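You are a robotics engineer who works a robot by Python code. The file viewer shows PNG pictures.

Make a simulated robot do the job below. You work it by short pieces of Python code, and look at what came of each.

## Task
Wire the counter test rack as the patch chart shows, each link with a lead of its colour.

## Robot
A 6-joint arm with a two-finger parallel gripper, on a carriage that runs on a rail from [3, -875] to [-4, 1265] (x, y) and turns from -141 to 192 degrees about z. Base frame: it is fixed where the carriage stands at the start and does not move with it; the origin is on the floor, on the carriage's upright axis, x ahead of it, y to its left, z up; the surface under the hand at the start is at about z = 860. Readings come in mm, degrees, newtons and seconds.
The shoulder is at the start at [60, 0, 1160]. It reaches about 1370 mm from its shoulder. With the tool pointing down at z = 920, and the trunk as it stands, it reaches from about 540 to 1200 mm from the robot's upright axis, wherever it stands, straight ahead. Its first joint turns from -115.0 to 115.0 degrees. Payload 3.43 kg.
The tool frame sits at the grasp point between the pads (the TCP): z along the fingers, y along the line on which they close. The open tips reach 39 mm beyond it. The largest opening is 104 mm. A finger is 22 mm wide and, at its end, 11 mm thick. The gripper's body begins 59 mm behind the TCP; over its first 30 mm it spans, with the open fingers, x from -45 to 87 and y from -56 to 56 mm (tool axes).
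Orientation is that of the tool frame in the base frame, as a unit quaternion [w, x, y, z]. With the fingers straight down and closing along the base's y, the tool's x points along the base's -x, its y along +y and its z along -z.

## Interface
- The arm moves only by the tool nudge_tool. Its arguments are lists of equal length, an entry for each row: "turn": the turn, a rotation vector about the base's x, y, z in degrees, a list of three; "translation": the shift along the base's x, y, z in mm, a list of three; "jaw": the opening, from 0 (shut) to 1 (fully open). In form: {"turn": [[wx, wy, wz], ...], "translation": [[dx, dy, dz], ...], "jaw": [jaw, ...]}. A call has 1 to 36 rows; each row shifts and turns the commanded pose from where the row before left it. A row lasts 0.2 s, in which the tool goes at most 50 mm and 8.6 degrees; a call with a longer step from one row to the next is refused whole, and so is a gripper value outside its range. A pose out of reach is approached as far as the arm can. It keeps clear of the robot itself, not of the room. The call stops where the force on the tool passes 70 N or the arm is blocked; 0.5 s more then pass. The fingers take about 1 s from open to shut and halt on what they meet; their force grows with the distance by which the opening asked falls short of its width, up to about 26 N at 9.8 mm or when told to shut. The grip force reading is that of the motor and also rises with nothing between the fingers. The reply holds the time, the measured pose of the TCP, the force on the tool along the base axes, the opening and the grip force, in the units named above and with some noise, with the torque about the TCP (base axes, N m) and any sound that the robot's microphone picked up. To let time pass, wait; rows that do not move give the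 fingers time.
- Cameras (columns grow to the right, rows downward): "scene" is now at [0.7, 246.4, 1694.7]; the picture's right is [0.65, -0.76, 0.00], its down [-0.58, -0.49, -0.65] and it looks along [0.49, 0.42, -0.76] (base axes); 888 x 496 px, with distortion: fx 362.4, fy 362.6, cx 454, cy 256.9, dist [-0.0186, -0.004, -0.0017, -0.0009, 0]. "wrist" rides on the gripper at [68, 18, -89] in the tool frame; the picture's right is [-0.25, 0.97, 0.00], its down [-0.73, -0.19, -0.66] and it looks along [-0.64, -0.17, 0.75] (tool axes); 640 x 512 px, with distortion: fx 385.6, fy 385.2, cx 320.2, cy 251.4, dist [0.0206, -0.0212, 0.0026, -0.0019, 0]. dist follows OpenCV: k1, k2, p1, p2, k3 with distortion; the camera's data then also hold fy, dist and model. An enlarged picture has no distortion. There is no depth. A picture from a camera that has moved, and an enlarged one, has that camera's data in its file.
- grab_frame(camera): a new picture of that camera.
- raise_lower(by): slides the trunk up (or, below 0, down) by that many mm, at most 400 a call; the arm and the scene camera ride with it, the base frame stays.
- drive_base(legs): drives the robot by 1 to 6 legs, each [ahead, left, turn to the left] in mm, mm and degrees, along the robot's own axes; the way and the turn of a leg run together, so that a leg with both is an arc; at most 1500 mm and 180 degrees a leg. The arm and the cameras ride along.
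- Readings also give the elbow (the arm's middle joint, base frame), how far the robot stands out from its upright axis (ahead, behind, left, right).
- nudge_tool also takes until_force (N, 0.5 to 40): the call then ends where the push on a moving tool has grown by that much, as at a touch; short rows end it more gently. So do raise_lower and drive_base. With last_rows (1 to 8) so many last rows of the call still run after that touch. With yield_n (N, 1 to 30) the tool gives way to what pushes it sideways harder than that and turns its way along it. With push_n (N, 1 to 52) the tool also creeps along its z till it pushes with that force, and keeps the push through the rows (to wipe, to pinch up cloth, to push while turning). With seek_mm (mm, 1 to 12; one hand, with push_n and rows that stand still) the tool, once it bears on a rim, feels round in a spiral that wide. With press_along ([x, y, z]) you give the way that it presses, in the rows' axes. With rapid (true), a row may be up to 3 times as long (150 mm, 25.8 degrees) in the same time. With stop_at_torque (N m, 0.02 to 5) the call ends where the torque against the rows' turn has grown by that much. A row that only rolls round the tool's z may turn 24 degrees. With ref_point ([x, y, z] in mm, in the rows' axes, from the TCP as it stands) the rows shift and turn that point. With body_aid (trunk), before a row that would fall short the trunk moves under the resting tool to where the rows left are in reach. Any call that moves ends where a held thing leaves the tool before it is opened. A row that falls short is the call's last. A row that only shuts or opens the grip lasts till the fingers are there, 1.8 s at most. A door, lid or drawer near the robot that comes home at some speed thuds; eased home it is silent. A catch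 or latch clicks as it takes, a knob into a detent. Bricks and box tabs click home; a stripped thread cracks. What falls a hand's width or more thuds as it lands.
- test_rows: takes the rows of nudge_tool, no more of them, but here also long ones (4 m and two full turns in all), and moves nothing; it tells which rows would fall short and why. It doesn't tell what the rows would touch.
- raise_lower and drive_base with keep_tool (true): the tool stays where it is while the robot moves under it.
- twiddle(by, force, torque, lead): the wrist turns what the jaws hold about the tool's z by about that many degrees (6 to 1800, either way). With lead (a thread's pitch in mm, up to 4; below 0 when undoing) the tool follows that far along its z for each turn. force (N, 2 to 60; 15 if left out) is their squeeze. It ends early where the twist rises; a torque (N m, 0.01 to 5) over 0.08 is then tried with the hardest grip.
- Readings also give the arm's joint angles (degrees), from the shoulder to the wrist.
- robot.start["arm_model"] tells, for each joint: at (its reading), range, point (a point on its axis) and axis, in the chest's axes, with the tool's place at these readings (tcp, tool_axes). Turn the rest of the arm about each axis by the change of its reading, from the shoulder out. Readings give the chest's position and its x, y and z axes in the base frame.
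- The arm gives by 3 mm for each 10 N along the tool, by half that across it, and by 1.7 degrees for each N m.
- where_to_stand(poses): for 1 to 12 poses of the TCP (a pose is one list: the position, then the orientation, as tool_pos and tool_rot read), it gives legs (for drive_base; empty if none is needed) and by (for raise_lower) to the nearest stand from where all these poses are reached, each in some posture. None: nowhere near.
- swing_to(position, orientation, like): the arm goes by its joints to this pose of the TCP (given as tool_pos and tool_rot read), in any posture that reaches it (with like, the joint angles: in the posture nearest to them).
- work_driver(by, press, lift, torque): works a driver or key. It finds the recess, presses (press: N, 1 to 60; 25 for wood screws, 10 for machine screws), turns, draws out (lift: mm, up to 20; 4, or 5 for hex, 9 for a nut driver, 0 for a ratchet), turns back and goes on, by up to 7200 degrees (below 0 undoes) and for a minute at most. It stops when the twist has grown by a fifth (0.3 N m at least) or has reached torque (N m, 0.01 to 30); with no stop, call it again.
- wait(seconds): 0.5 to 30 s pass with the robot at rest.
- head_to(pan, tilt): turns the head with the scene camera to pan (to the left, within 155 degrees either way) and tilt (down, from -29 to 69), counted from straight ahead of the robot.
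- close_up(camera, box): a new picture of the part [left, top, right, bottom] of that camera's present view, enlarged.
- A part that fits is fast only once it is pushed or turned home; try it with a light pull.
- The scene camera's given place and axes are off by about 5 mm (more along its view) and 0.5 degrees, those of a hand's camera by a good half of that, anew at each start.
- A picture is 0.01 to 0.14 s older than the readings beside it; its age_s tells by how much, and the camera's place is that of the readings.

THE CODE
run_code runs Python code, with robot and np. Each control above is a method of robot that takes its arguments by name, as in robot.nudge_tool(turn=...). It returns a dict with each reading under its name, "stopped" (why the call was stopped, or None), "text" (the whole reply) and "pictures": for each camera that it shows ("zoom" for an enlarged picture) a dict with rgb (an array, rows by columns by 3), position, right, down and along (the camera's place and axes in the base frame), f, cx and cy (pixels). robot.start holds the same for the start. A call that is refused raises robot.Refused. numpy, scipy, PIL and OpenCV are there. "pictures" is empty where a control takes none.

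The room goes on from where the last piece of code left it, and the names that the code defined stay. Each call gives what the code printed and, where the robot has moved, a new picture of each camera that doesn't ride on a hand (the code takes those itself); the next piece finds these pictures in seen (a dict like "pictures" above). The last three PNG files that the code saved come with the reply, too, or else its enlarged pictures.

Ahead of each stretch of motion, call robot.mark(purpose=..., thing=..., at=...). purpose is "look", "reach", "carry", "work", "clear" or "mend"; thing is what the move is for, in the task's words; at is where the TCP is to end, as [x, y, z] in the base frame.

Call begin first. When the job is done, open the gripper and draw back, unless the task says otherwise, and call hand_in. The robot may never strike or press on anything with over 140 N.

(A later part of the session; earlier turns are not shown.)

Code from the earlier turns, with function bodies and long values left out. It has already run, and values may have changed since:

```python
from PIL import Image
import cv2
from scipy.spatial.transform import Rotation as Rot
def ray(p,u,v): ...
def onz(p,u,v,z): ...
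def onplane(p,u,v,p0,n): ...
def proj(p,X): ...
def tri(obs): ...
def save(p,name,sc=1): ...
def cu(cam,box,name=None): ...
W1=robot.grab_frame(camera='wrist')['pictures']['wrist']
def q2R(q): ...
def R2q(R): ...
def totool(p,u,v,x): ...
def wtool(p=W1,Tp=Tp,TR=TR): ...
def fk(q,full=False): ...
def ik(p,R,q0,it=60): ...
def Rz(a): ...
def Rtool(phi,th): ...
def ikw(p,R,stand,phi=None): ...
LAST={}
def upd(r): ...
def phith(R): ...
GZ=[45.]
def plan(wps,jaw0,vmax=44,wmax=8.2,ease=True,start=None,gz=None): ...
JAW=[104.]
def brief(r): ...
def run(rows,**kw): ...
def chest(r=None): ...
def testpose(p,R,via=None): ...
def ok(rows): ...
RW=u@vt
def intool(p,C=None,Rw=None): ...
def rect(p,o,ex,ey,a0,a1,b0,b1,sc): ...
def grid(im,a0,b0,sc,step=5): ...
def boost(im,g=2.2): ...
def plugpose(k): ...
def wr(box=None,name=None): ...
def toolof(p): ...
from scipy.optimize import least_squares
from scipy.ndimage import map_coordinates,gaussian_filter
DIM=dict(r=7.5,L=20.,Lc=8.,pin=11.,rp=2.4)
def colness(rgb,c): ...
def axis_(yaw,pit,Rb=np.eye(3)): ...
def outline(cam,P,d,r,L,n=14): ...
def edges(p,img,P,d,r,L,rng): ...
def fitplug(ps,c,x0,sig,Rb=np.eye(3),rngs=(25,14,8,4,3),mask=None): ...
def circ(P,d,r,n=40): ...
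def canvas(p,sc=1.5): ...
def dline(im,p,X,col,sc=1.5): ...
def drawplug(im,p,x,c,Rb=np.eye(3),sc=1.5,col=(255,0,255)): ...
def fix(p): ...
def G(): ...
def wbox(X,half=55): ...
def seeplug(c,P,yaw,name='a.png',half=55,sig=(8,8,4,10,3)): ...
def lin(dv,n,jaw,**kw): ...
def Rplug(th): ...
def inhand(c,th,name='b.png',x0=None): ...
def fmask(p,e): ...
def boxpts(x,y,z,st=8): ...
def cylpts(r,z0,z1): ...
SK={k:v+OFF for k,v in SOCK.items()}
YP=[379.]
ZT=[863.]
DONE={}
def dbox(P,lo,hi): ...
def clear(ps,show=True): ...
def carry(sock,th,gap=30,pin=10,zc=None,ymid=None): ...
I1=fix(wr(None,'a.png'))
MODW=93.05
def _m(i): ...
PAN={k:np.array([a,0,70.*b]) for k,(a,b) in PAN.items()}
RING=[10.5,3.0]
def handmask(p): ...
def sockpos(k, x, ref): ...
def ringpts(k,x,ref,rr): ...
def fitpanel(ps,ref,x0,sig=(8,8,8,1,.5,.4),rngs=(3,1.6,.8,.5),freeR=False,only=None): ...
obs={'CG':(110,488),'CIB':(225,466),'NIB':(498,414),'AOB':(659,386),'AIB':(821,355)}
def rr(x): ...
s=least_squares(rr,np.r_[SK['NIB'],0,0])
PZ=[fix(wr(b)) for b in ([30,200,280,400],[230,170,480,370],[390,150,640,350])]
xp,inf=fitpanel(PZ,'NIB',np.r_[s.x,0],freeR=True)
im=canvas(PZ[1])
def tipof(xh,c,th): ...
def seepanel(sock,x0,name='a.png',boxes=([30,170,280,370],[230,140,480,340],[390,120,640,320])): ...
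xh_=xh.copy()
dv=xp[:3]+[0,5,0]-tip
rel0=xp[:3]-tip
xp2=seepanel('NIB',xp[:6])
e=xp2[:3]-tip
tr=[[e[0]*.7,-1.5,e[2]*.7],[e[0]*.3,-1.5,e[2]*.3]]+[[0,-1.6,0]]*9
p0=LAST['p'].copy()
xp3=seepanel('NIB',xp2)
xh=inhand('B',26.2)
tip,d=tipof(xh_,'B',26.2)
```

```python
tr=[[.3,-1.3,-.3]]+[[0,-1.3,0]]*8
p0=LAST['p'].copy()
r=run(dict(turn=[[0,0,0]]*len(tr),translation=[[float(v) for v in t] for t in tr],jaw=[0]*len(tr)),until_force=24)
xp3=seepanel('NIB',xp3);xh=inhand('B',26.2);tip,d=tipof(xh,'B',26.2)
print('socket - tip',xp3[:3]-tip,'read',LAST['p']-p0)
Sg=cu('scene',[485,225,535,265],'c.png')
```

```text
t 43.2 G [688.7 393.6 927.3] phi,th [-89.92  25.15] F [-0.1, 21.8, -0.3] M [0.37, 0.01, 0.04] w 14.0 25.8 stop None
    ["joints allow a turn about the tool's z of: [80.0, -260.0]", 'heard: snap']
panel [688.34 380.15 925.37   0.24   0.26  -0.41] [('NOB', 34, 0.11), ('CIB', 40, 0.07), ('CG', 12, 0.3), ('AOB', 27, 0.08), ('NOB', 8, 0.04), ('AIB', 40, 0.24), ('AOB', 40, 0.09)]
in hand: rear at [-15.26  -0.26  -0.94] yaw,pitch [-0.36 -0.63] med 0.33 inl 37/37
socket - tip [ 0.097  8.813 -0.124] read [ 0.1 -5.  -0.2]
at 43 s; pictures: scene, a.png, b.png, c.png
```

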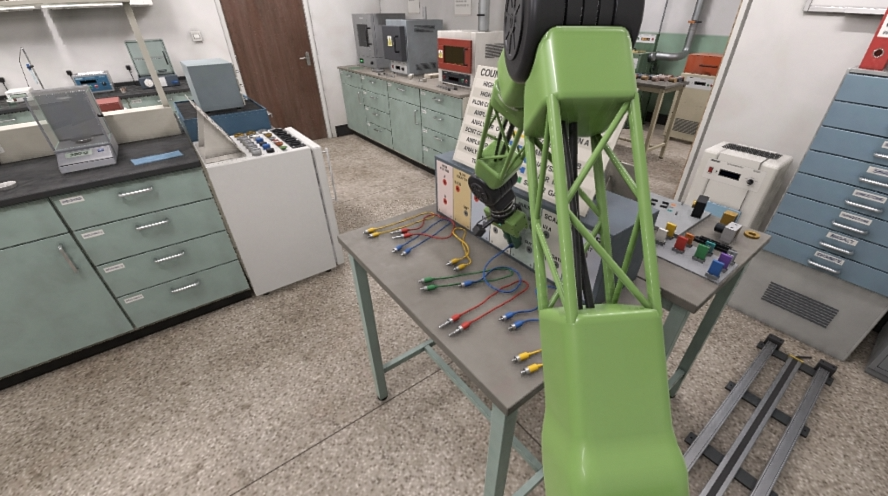

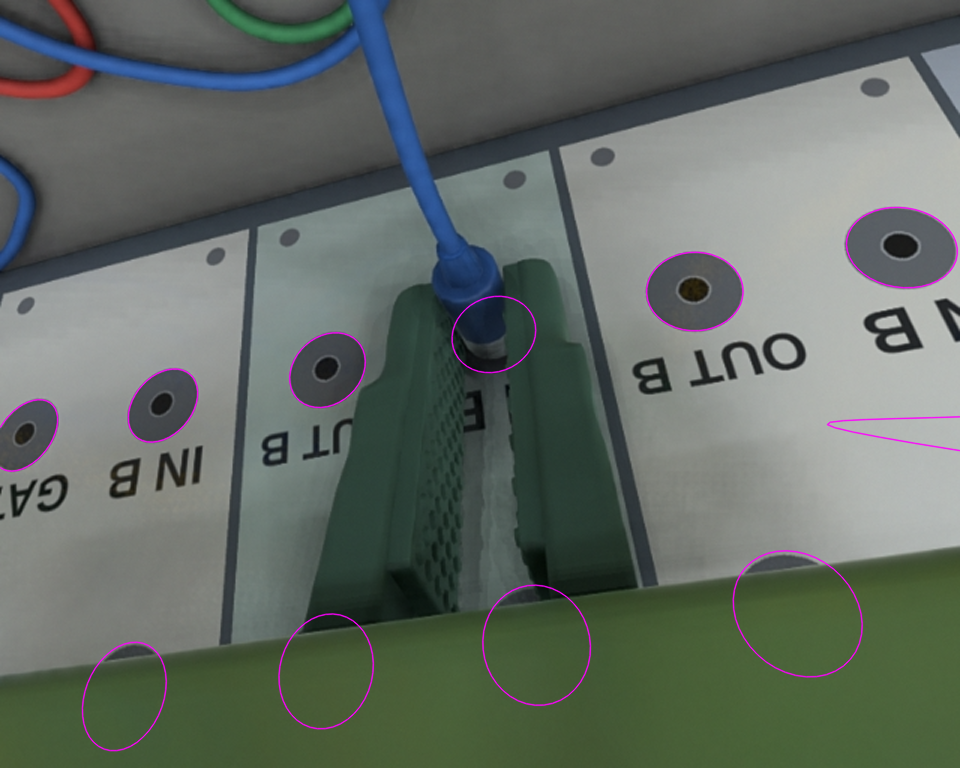

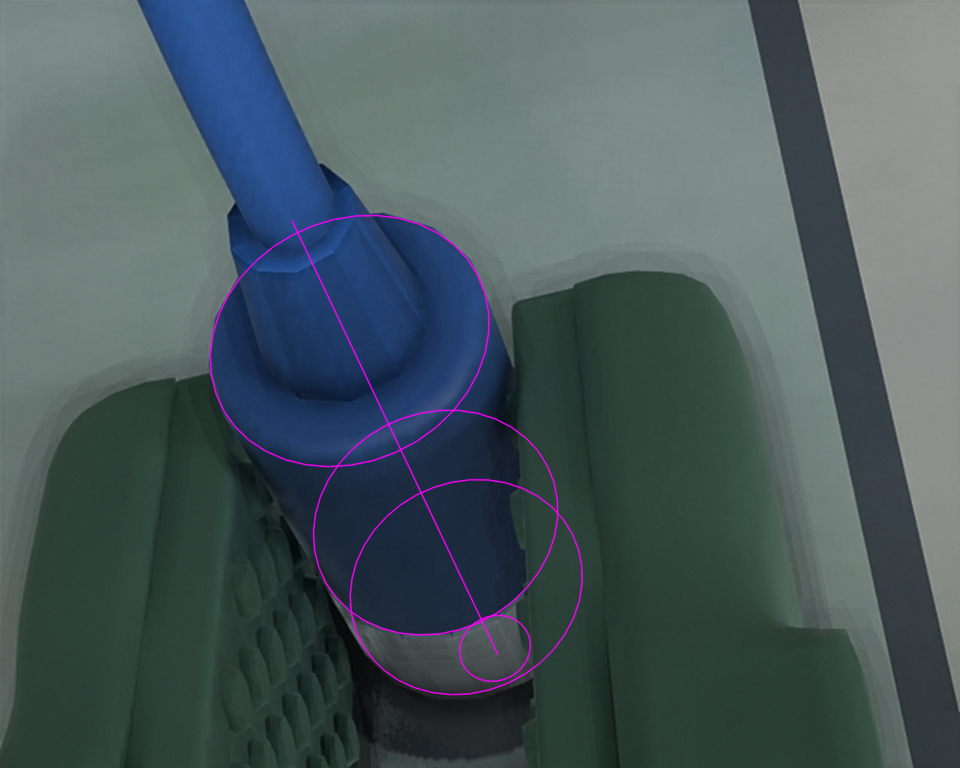

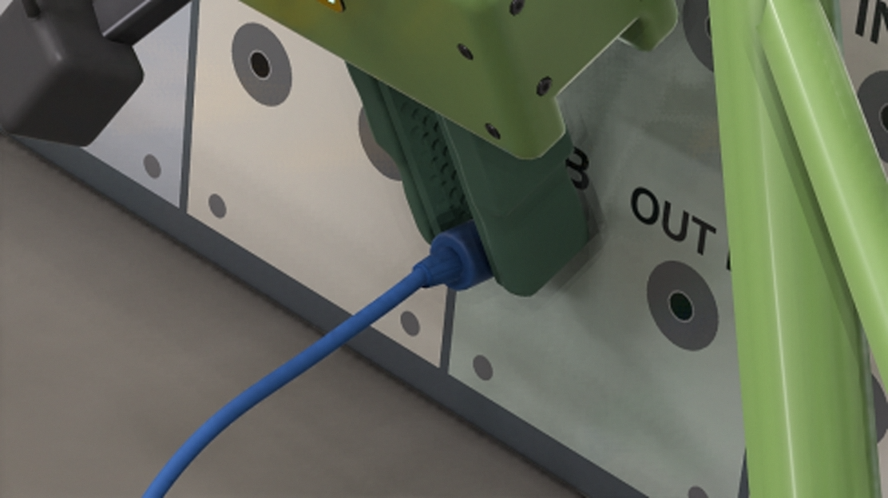

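```python
p0=LAST['p'].copy()
r=run(dict(turn=[[0,0,0]]*5,translation=[[0,2.5,0],[0,2,0],[0,1,0],[0,0,0],[0,0,0]],jaw=[0]*5))
print(LAST['p']-p0)
xp4=seepanel('NIB',xp3,None);xh=inhand('B',26.2,None);tip,d=tipof(xh,'B',26.2)
print('socket - tip',xp4[:3]-tip)
```

```text
t 44.2 G [688.7 393.6 927. ] phi,th [-90.08  25.66] F [1.0, 7.0, 1.4] M [0.13, -0.04, 0.03] w 14.0 25.6 stop None
    ['mean force: [0.99, 7.01, 1.75]', "joints allow a turn about the tool's z of: [80.0, -260.0]"]
[ 0.   0.2 -0.3]
panel [688.28 380.58 925.28   0.16   0.26  -0.49] [('NOB', 34, 0.11), ('CIB', 40, 0.07), ('CG', 12, 0.25), ('AOB', 27, 0.09), ('NOB', 8, 0.04), ('AIB', 40, 0.26), ('AOB', 40, 0.09)]
in hand: rear at [-15.5   -0.26  -1.12] yaw,pitch [-0.5  -0.45] med 0.33 inl 39/39
socket - tip [ 0.208  8.969 -0.128]
at 44 s; pictures: scene, 171_zoom.png, 172_zoom.png, 174_zoom.png
```

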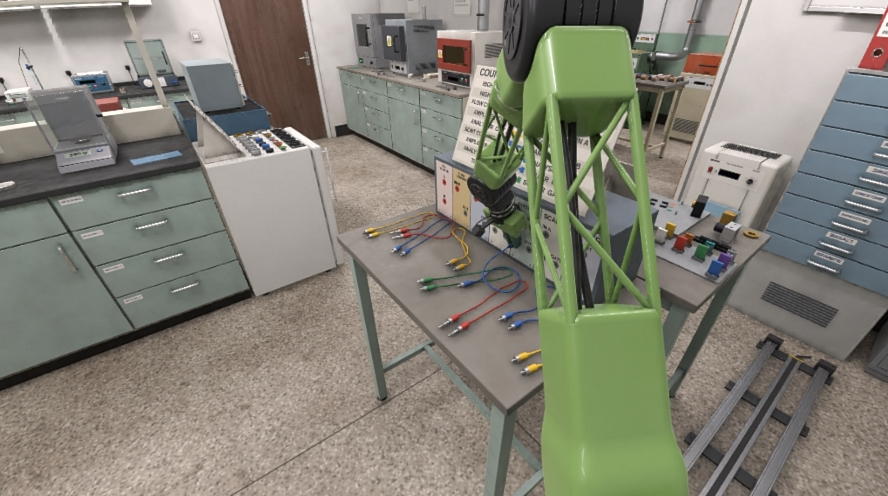

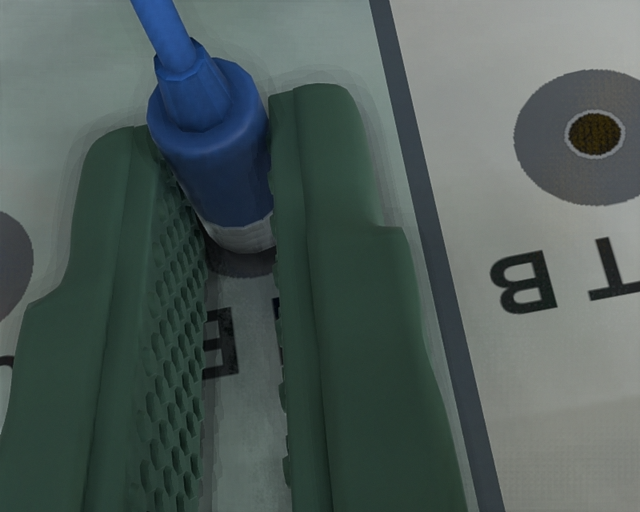

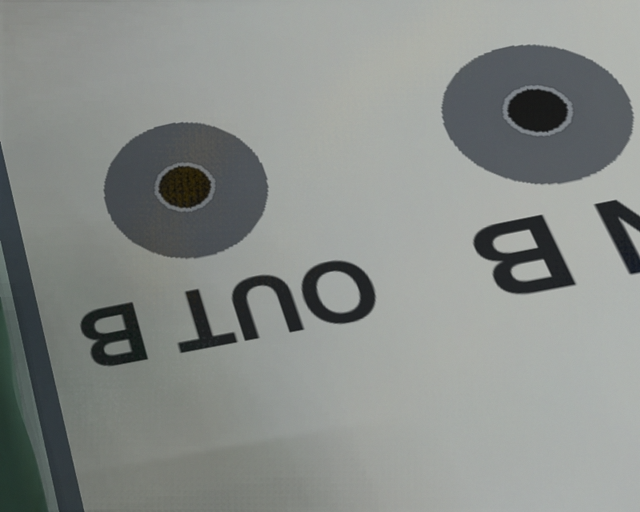

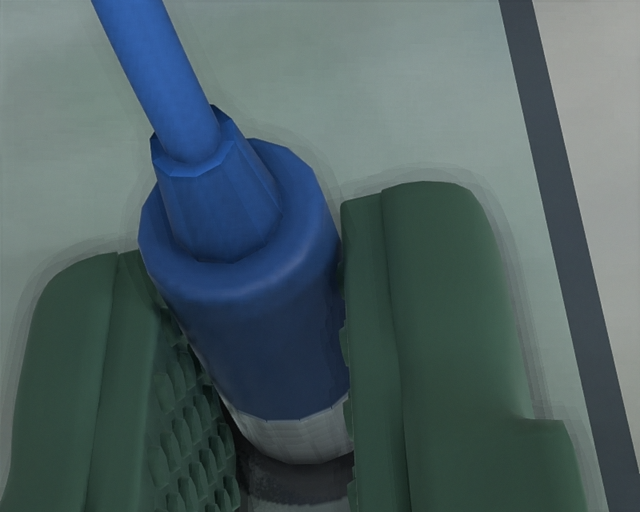

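```python
r=run(dict(turn=[[0,0,0]]*4,translation=[[-0,2.2,.3],[0,1.8,.3],[0,0,0],[0,0,0]],jaw=[0]*4))
xp4=seepanel('NIB',xp3,None);xh=inhand('B',26.2,None);tip,d=tipof(xh,'B',26.2)
print('socket - tip',xp4[:3]-tip)
Sg=cu('scene',[420,225,560,325],'c.png')
```

```text
t 45.1 G [688.6 393.7 927. ] phi,th [-89.98  26.23] F [4.3, -6.4, -0.2] M [-0.16, -0.04, 0.1] w 14.0 25.6 stop None
    ['mean force: [4.43, -5.86, 0.59]', "joints allow a turn about the tool's z of: [80.0, -260.0]"]
panel [688.3  380.5  925.43   0.17   0.32  -0.52] [('NOB', 34, 0.1), ('CIB', 40, 0.06), ('CG', 11, 0.27), ('AOB', 27, 0.09), ('NOB', 8, 0.04), ('AIB', 40, 0.24), ('AOB', 40, 0.09)]
in hand: rear at [-15.46  -0.26  -1.17] yaw,pitch [-0.45 -0.39] med 0.41 inl 39/39
socket - tip [ 0.217  8.906 -0.175]
at 45 s; pictures: scene, c.png
```

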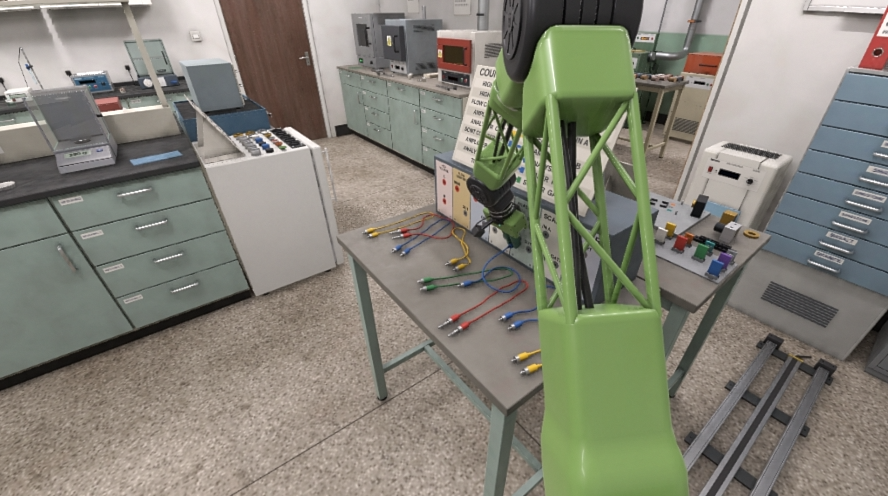

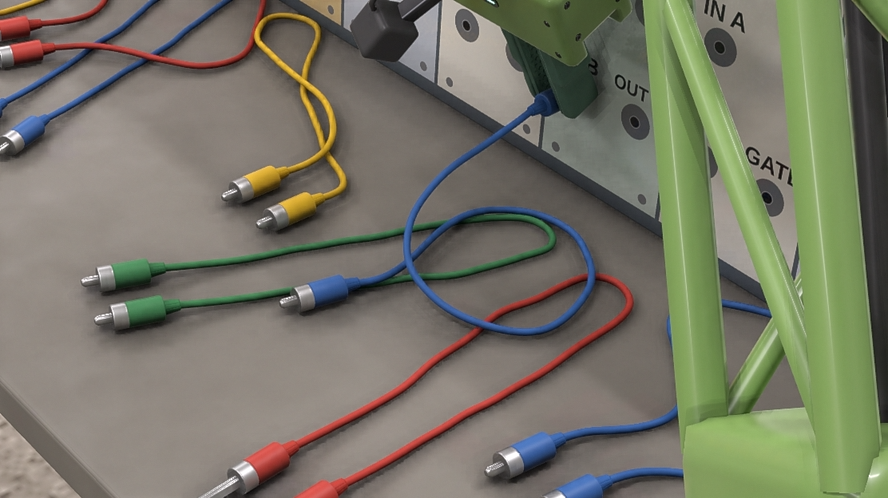

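```python
DONE['NIB']='B';YP[0]=380.4
def setsock(k,xp):
    for j in PAN: SK[j]=np.array([xp[0]+PAN[j][0]-PAN[k][0],xp[1],xp[2]+PAN[j][2]-PAN[k][2]])
setsock('NIB',[688.5,380.4,926.2])
def sceneplug(c,rear,tip,p,name=None,z=868.):
    A=onz(p,*tip,z);B=onz(p,*rear,z);f=np.degrees(np.arctan2(A[1]-B[1],A[0]-B[0]))
    return B,f
print(sceneplug('B',(345,287),(281,303),Sg))
def leave(P,f,th=26,hz=38,w=20,zc=None,extra=()):
    """open, draw back from the socket, and go to above the plug whose rear is at P"""
    g0=G();z=LAST['R'][:,2];_,t0=phith(LAST['R']);gt=np.array(P)+12.6*axis_(f,0);gt[2]=ZT[0]+7+hz
    zc=zc or max(g0[2]+55,985)
    y2=max(505,.5*(g0[1]+gt[1])+20)
    wps=[(g0-38*z,-90,t0,26),([g0[0]*.85+gt[0]*.15,465,zc],-62,t0,24),([g0[0]*.4+gt[0]*.6,y2+15,zc-5],-90+(f+90)*.6,th,22),
         ([gt[0],max(gt[1],555),gt[2]+28],f-10,th,w),(gt,f,th,w)]
    return plan(wps,26)
def release():
    return run(dict(turn=[[0,0,0]],translation=[[0,0,0]],jaw=[26/104]))
PB=np.array([683.5,558.5,870.]);rows,ps=leave(PB,76.8)
print(clear(ps[2:]));ok(rows)
robot.mark(purpose='clear',thing='blue lead in ANALYSER IN B',at=[float(v) for v in ps[2][0]])
r=release()
robot.mark(purpose='reach',thing='blue lead, second plug',at=[float(v) for v in ps[-1][0]-[0,0,38]])
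r=run(rows)
def seeplug(c,P,yaw,name='a.png',half=62,sig=(8,8,3,10,3)):
    d=axis_(yaw,0);p=fix(wr(wbox(np.array(P)+12*d,half)))
    x,inf=fitplug(p,c,[*P,yaw,0,DIM['r'],DIM['L']],[*sig,.001,.001],mask=fmask,rngs=(40,25,14,8,4,3))
    im=canvas(p);drawplug(im,p,x,c)
    d=axis_(x[3],0);n=np.array([-d[1],d[0],0]);o=np.r_[x[:2],x[2]-5]
    for sg in(1,-1):
        dline(im,p,np.array([o+s*d+sg*t*n for s,t in((2,10),(10,10),(22,10),(22,20.5),(10,20.5),(10,10),(10,20.5),(2,20.5),(2,10))]),(255,255,0))
    if name: Image.fromarray(im).save(name)
    print('plug',x[:5].round(2),'med %.2f inl %d/%d'%(inf['med'],inf['inl'],inf['n']))
    return x
x=seeplug('B',PB,76.8);wr(None,'b.png');Sg=cu('scene',[430,205,560,305],'c.png')
```

```text
(array([677.15 , 559.549, 868.   ]), np.float64(74.39716584144193))
clear [(38.4, ('wrist', 'rack'), 20), (42.8, ('cam', 'plug NIB'), 20), (45.9, ('wrist', 'chart'), 20), (46.5, ('fing', 'rack'), 0)] of 21
38.4
t 46.1 G [687.7 395.8 928.5] phi,th [-89.98  26.23] F [-0.2, -0.9, 0.3] M [0.01, -0.01, 0.0] w 25.5 0.1 stop None
    ['mean force: [-0.07, -0.25, -0.04]', "joints allow a turn about the tool's z of: [80.0, -260.0]"]
t 51.5 G [686.7 575.5 908.3] phi,th [76.84 25.72] F [0.1, 0.2, 0.6] M [-0.02, 0.01, 0.02] w 20.4 0.0 stop None
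    ["joints allow a turn about the tool's z of: [300.0, -40.0]"]
plug [686.33 556.74 869.67  76.45  -0.97] med 0.26 inl 70/70
at 52 s; pictures: scene, a.png, b.png, c.png
```

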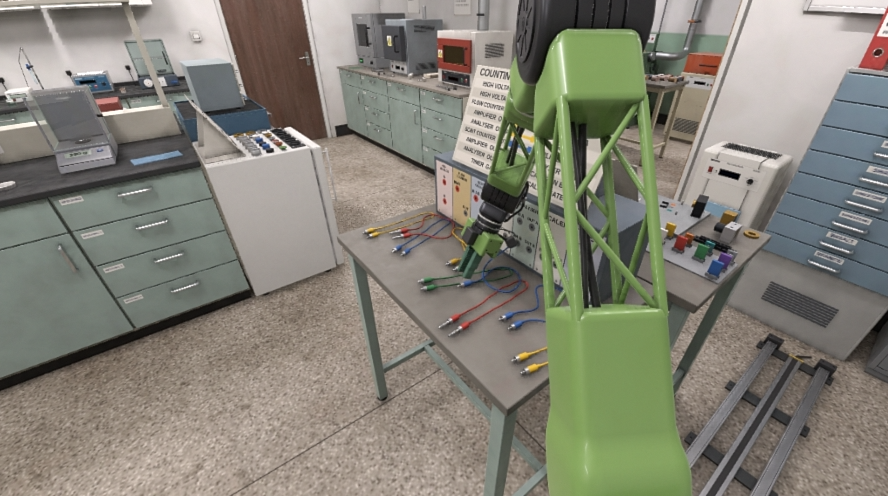

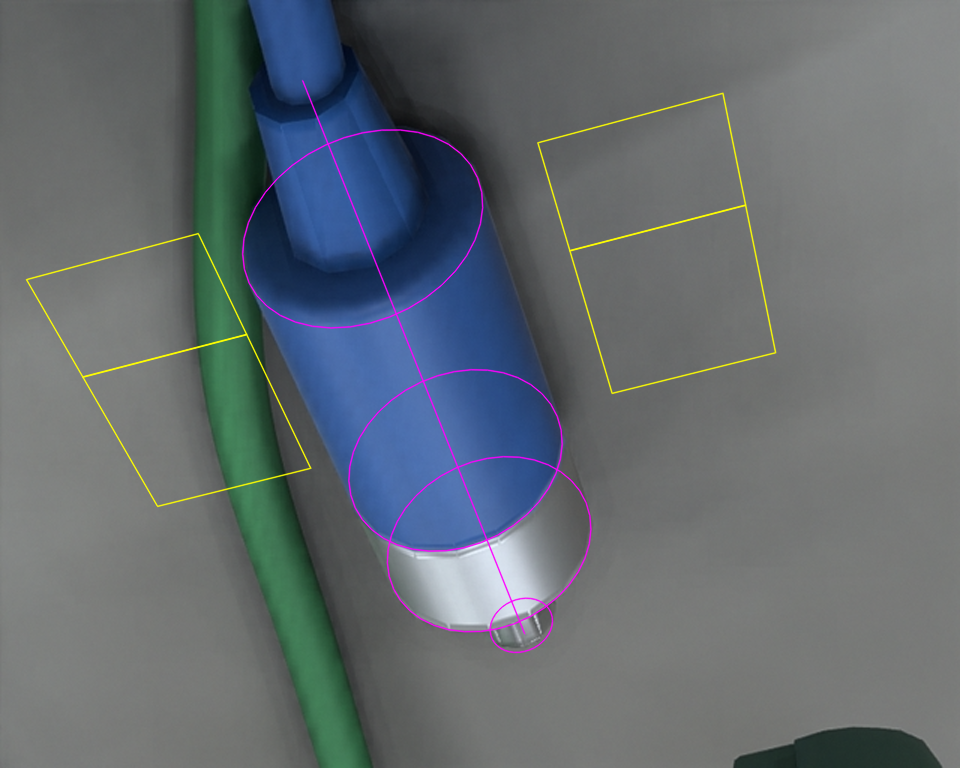

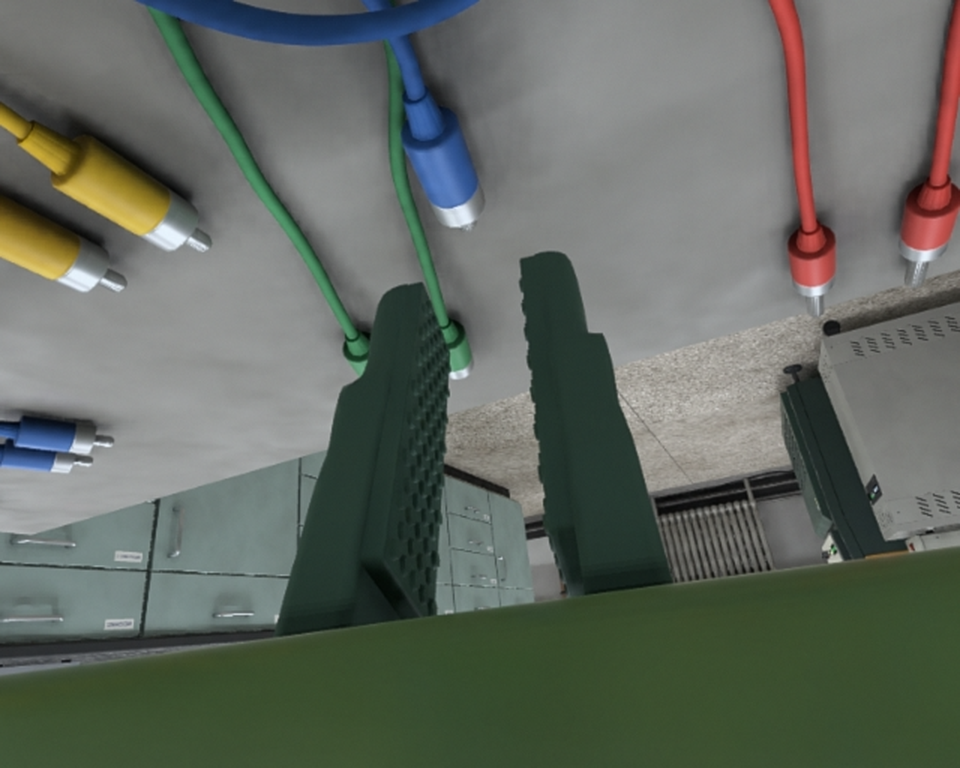

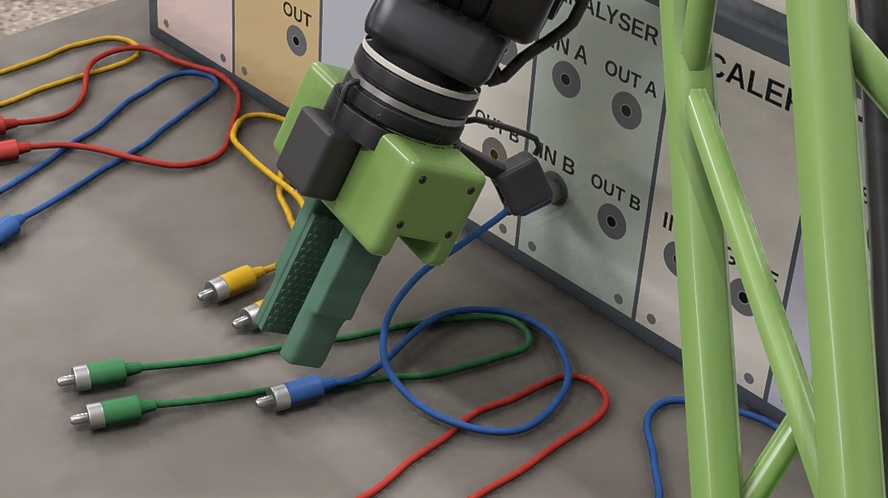

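```python
def descend(x,th=26,dz=0.,w=20,s=12.6,force=2.5,over=4.5,slow=9):
    d=axis_(x[3],0);g=x[:3]+s*d;g[2]=x[2]-.5+dz
    g0=G();h=g0[2]-g[2]
    rows,ps=plan([(g+[0,0,max(slow+4,h*.5)],x[3],th,w),(g+[0,0,slow],x[3],th,w)],JAW[0],vmax=5,wmax=2,ease=False)
    n=int(round((slow+over)/1.5))
    for i in range(n):
        rows['turn'].append([0,0,0]);rows['translation'].append([0,0,-(slow+over)/n]);rows['jaw'].append(w/104)
    ok(rows)
    return run(rows,until_force=force)
r=descend(x,dz=5.2,over=0)
def low(c,x,name='b.png',sig=(3,3,2,5,1.5)):
    p=fix(wr([235,105,410,245]));x2,inf=fitplug(p,c,x,[*sig,.001,.001],mask=fmask)
    im=canvas(p);drawplug(im,p,x2,c)
    if name: Image.fromarray(im).save(name)
    f,t=phith(LAST['R']);rel=Rz(f).T@(x2[:3]-G())
    print('plug',x2[:5].round(2),'rel',rel.round(2),'med %.2f inl %d/%d'%(inf['med'],inf['inl'],inf['n']))
    return x2
x2=low('B',x)
```

```text
t 54.2 G [688.5 567.8 875.7] phi,th [76.38 25.91] F [-0.4, -0.9, 0.7] M [0.01, -0.01, -0.04] w 20.4 0.1 stop None
    ["joints allow a turn about the tool's z of: [300.0, -30.0]"]
plug [686.36 556.32 869.93  76.64  -0.32] rel [-11.66  -0.68  -5.73] med 0.24 inl 70/70
at 54 s; pictures: scene, b.png
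```

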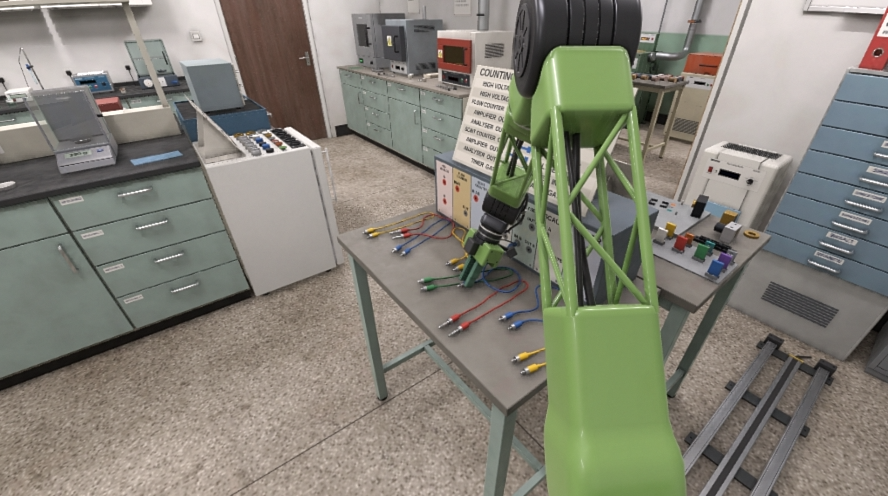

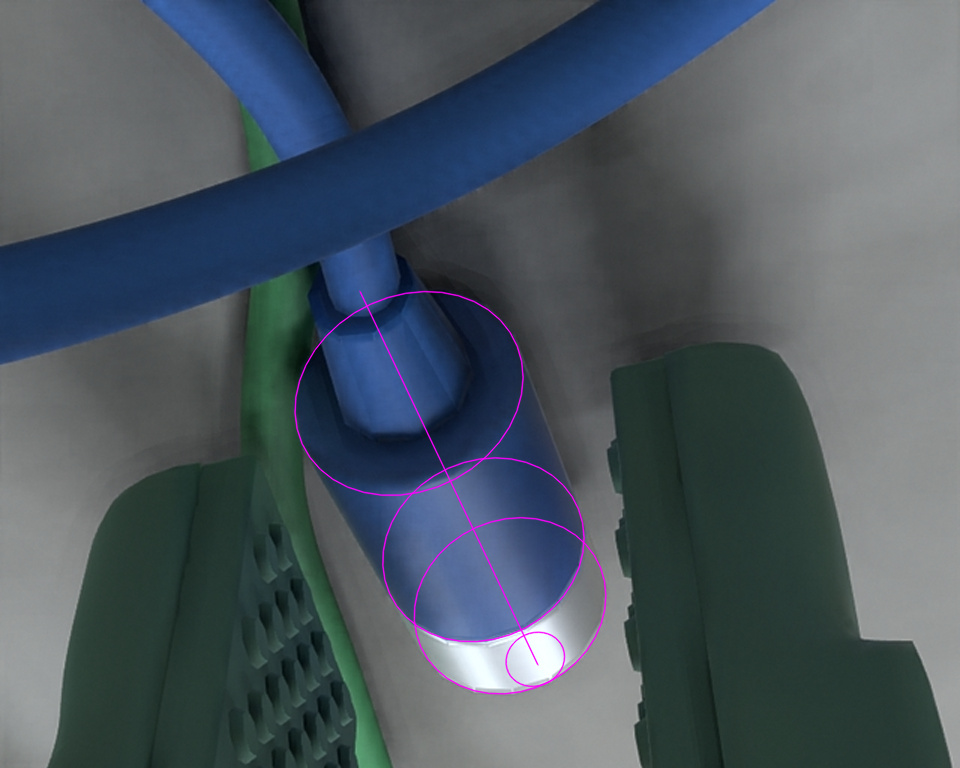

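```python
d=axis_(76.5,0);n=np.array([-d[1],d[0],0]);zz=np.array([0,0,1.])
tr=[1.5*d-.7*zz,-.8*zz+1*n,3*n,4*n,4*n,3*n,1*n-1.2*zz]+[-1.4*zz]*5
r=run(dict(turn=[[0,0,0]]*len(tr),translation=[[float(v) for v in t] for t in tr],jaw=[15.5/104]*len(tr)),until_force=3)
x2[:3]=G()-13*d;x2[2]=870
x3=low('B',x2,sig=(3,3,2,6,1.5))
```

```text
t 57.0 G [672.8 573.8 870.3] phi,th [76.38 25.91] F [-0.3, 0.1, 0.4] M [0.0, 0.0, -0.02] w 15.6 0.0 stop stopped in row 11: the force on the tool changed by as much as was asked; the commanded pose now lies on the row's line, as far along as the tool got
    ["joints allow a turn about the tool's z of: [310.0, -30.0]", "stopped in row 11: the force on the tool changed by as much as was asked; the commanded pose now lies on the row's line, as far along as the tool got"]
plug [670.47 561.43 870.79  76.59  -0.43] rel [-12.58  -0.7    0.52] med 0.23 inl 42/42
at 57 s; pictures: scene, b.png
```

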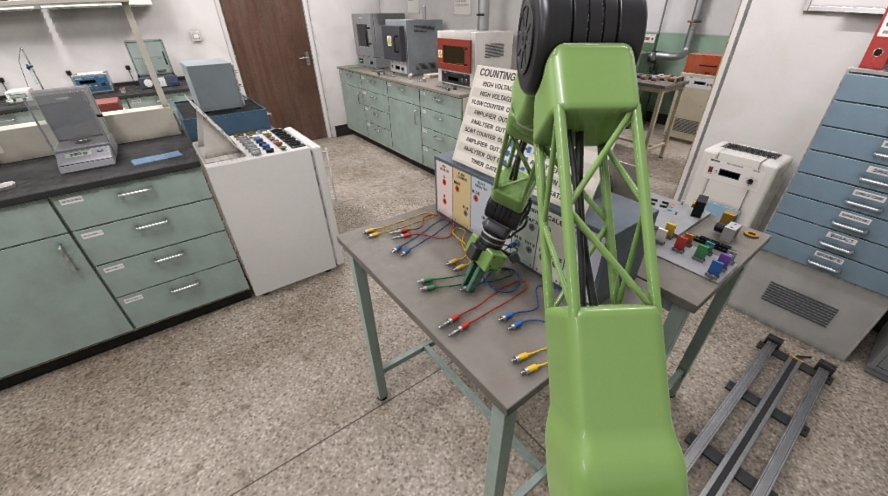

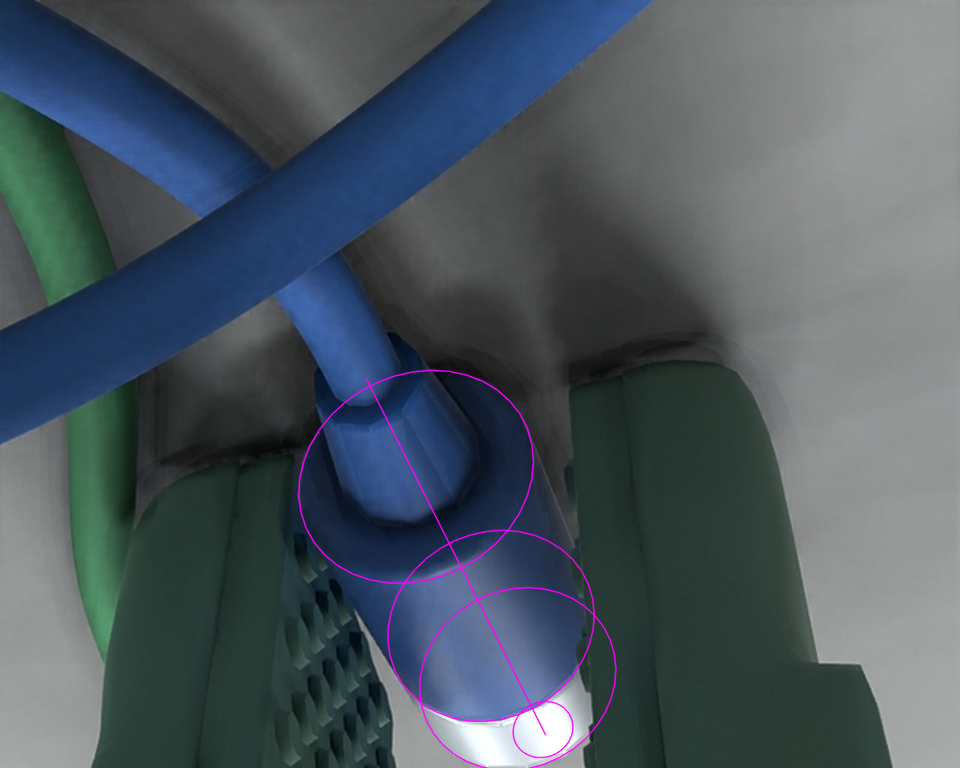

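```python
def close():
    r=run(dict(turn=[[0,0,0]],translation=[[0,0,0]],jaw=[0]));assert 13<r['grip_width']<15.2,r['grip_width'];return r
def carry(sock,th,gap=12,pin=10,zc=None,ymid=None,ahead=14.):
    g0=G();f0,_=phith(LAST['R']);s=SK[sock]
    if f0<-135: f0+=360
    ge=np.array([s[0],s[1]+gap+pin+ahead,s[2]])
    zc=zc or max(952,s[2]+14)
    y1=max(g0[1],565);ym=ymid or max(510,0.5*(g0[1]+ge[1]))
    wps=[([g0[0],y1,g0[2]+38],f0-6,th,0),
         ([g0[0]*.55+ge[0]*.45,ym+10,zc],-5,th,0),
         ([ge[0],ge[1]+32,s[2]+.7*(zc-s[2])],-78,th,0),
         (ge,-89.8,th,0)]
    return plan(wps,0)
close();TH=25.9;xh0=inhand('B',TH,None)
rows,ps=carry('AOB',TH)
assert clear(ps)>8;ok(rows)
robot.mark(purpose='carry',thing='blue lead to AMPLIFIER OUT B',at=[float(v) for v in ps[-1][0]])
r=run(rows)
def aim(sock,c,th):
    xh=inhand(c,th);xp=seepanel(sock,np.r_[SK[sock],.2,.27,-.2]);tip,d=tipof(xh,c,th)
    e=xp[:3]-tip;print('socket - tip',e.round(2),'dir',d.round(3));return xh,xp,e
xh,xp,e=aim('AOB','B',TH);Sg=cu('scene',[420,205,560,315],'c.png')
```

```text
t 57.5 G [672.8 572.7 869.5] phi,th [76.38 25.91] F [-0.8, -0.7, -0.9] M [0.0, -0.01, 0.0] w 14.5 26.1 stop None
    ['mean force: [-0.09, -0.41, 0.17]', "joints allow a turn about the tool's z of: [310.0, -30.0]"]
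in hand: rear at [-12.51  -0.2    0.92] yaw,pitch [-0.36 -1.04] med 0.32 inl 42/44
clear [(16.4, ('fing', 'plug NIB'), 21), (25.8, ('fing', 'rack'), 21), (31.1, ('box', 'rack'), 21), (34.4, ('wrist', 'rack'), 0)] of 22
t 62.8 G [738.1 417.3 928.8] phi,th [-89.53  26.15] F [0.0, 0.9, -0.2] M [0.01, 0.03, -0.01] w 14.5 26.0 stop None
    ["joints allow a turn about the tool's z of: [80.0, -260.0]"]
in hand: rear at [-11.84  -0.34   0.06] yaw,pitch [-0.36 -0.62] med 0.26 inl 37/38
panel [735.57 380.14 927.3    0.4    0.1   -0.23] [('NIB', 8, 0.05), ('NOB', 40, 0.26), ('CIB', 40, 0.08), ('AIB', 40, 0.12), ('AOB', 11, 0.16), ('SO', 40, 0.1), ('AIB', 40, 0.1)]
socket - tip [ -2.2  -11.46  -1.27] dir [ 0.002 -1.    -0.006]
at 63 s; pictures: scene, b.png, a.png, c.png
```

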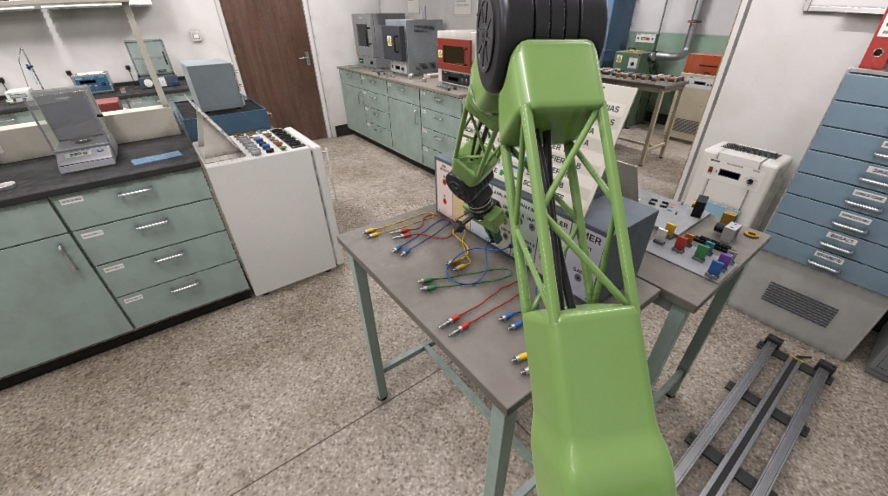

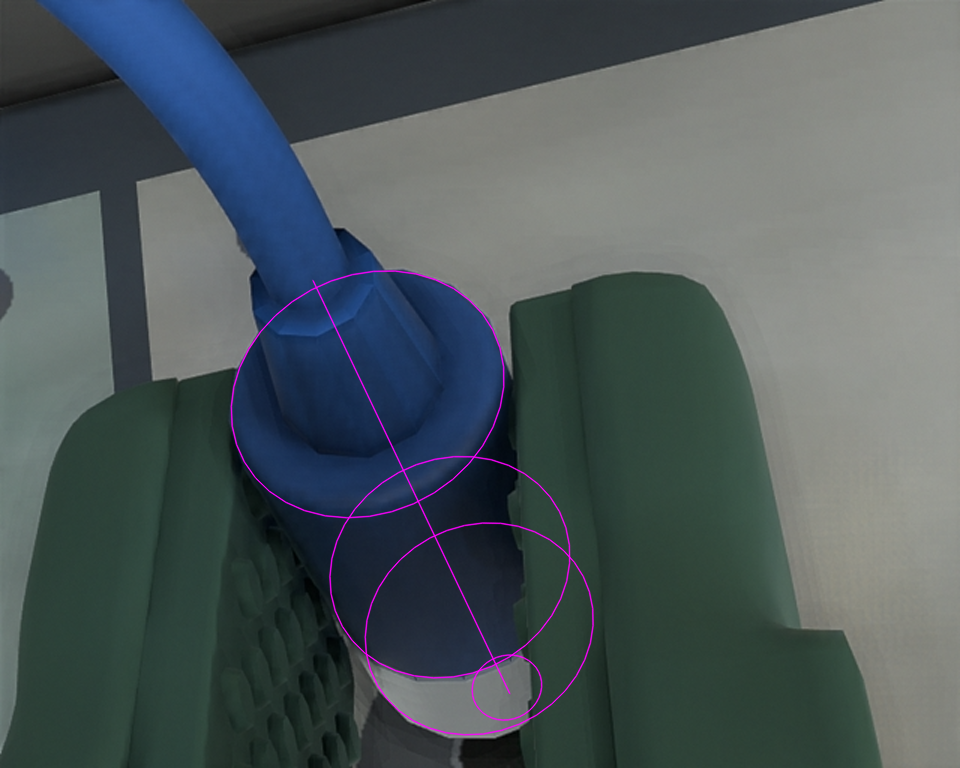

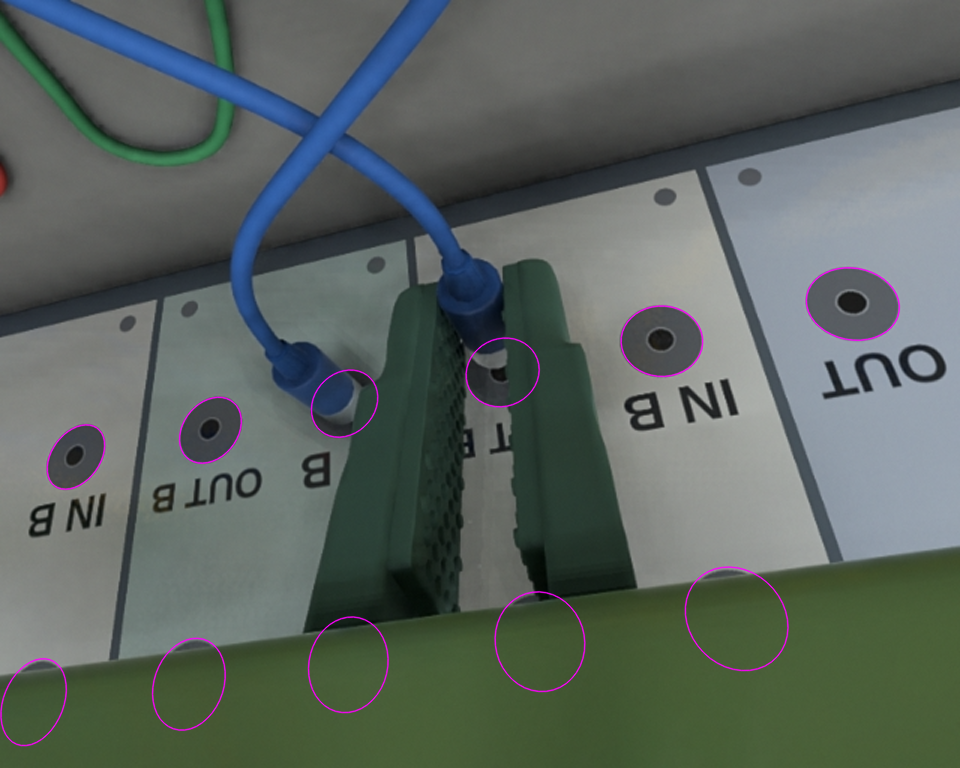

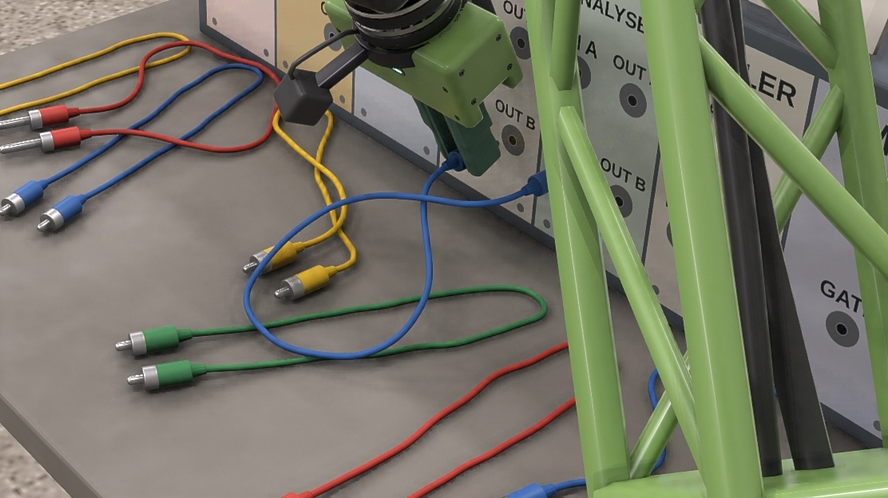

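```python
def push(sock,c,th,e,xp,force=20,depth=9.,extra=10.5):
    gap=-e[1];a=max(gap-3.,1.)
    tr=[[e[0]*.5,-a*.3,e[2]*.5],[e[0]*.4,-a*.4,e[2]*.4],[e[0]*.1,-a*.3,e[2]*.1]]
    rest=gap-a+depth+extra;n=int(np.ceil(rest/1.8))
    tr+=[[.0035*rest/n,-rest/n,0]]*n
    robot.mark(purpose='work',thing='plug lead into '+NAME[sock],at=[float(v) for v in LAST['p']+e+[0,-depth,0]])
    r=run(dict(turn=[[0,0,0]]*len(tr),translation=[[float(v) for v in t] for t in tr],jaw=[0]*len(tr)),until_force=force)
    xh=inhand(c,th);xp=seepanel(sock,xp);tip,d=tipof(xh,c,th);e=xp[:3]-tip
    print('socket - tip',e.round(2),'SNAP' if 'snap' in r['text'] else 'no snap')
    return xp,e,'snap' in r['text']
NAME=dict(HVA='HIGH VOLTAGE A',HVB='HIGH VOLTAGE B',FB='FLOW COUNTER BIAS',FO='FLOW COUNTER OUT',SB='SCINT COUNTER BIAS',SO='SCINT COUNTER OUT',AIA='AMPLIFIER IN A',AOA='AMPLIFIER OUT A',AIB='AMPLIFIER IN B',AOB='AMPLIFIER OUT B',NIA='ANALYSER IN A',NOA='ANALYSER OUT A',NIB='ANALYSER IN B',NOB='ANALYSER OUT B',CIA='SCALER IN A',CIB='SCALER IN B',CG='SCALER GATE',TG='TIMER GATE',TS='TIMER START')
xp,e,sn=push('AOB','B',TH,e,xp);Sg=cu('scene',[420,225,520,305],'c.png')
```

```text
t 66.4 G [735.7 396.9 926.3] phi,th [-89.36  25.58] F [5.1, 1.3, 2.4] M [-0.02, -0.12, 0.12] w 14.5 25.8 stop stopped in row 15: the force on the tool changed by as much as was asked; the commanded pose now lies on the row's line, as far along as the tool got
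    ["joints allow a turn about the tool's z of: [80.0, -260.0]", 'heard: snap', "stopped in row 15: the force on the tool changed by as much as was asked; the commanded pose now lies on the row's line, as far along as the tool got"]
in hand: rear at [-13.14  -0.36  -0.53] yaw,pitch [-0.29  0.6 ] med 0.29 inl 37/38
panel [735.28 381.71 925.82   0.32   0.23  -0.14] [('NIB', 25, 0.05), ('NOB', 40, 0.07), ('AIB', 34, 0.1), ('AOB', 7, 0.05), ('SO', 40, 0.1), ('AIB', 40, 0.08)]
socket - tip [-0.11  9.25 -0.23] SNAP
at 66 s; pictures: scene, b.png, a.png, c.png
```

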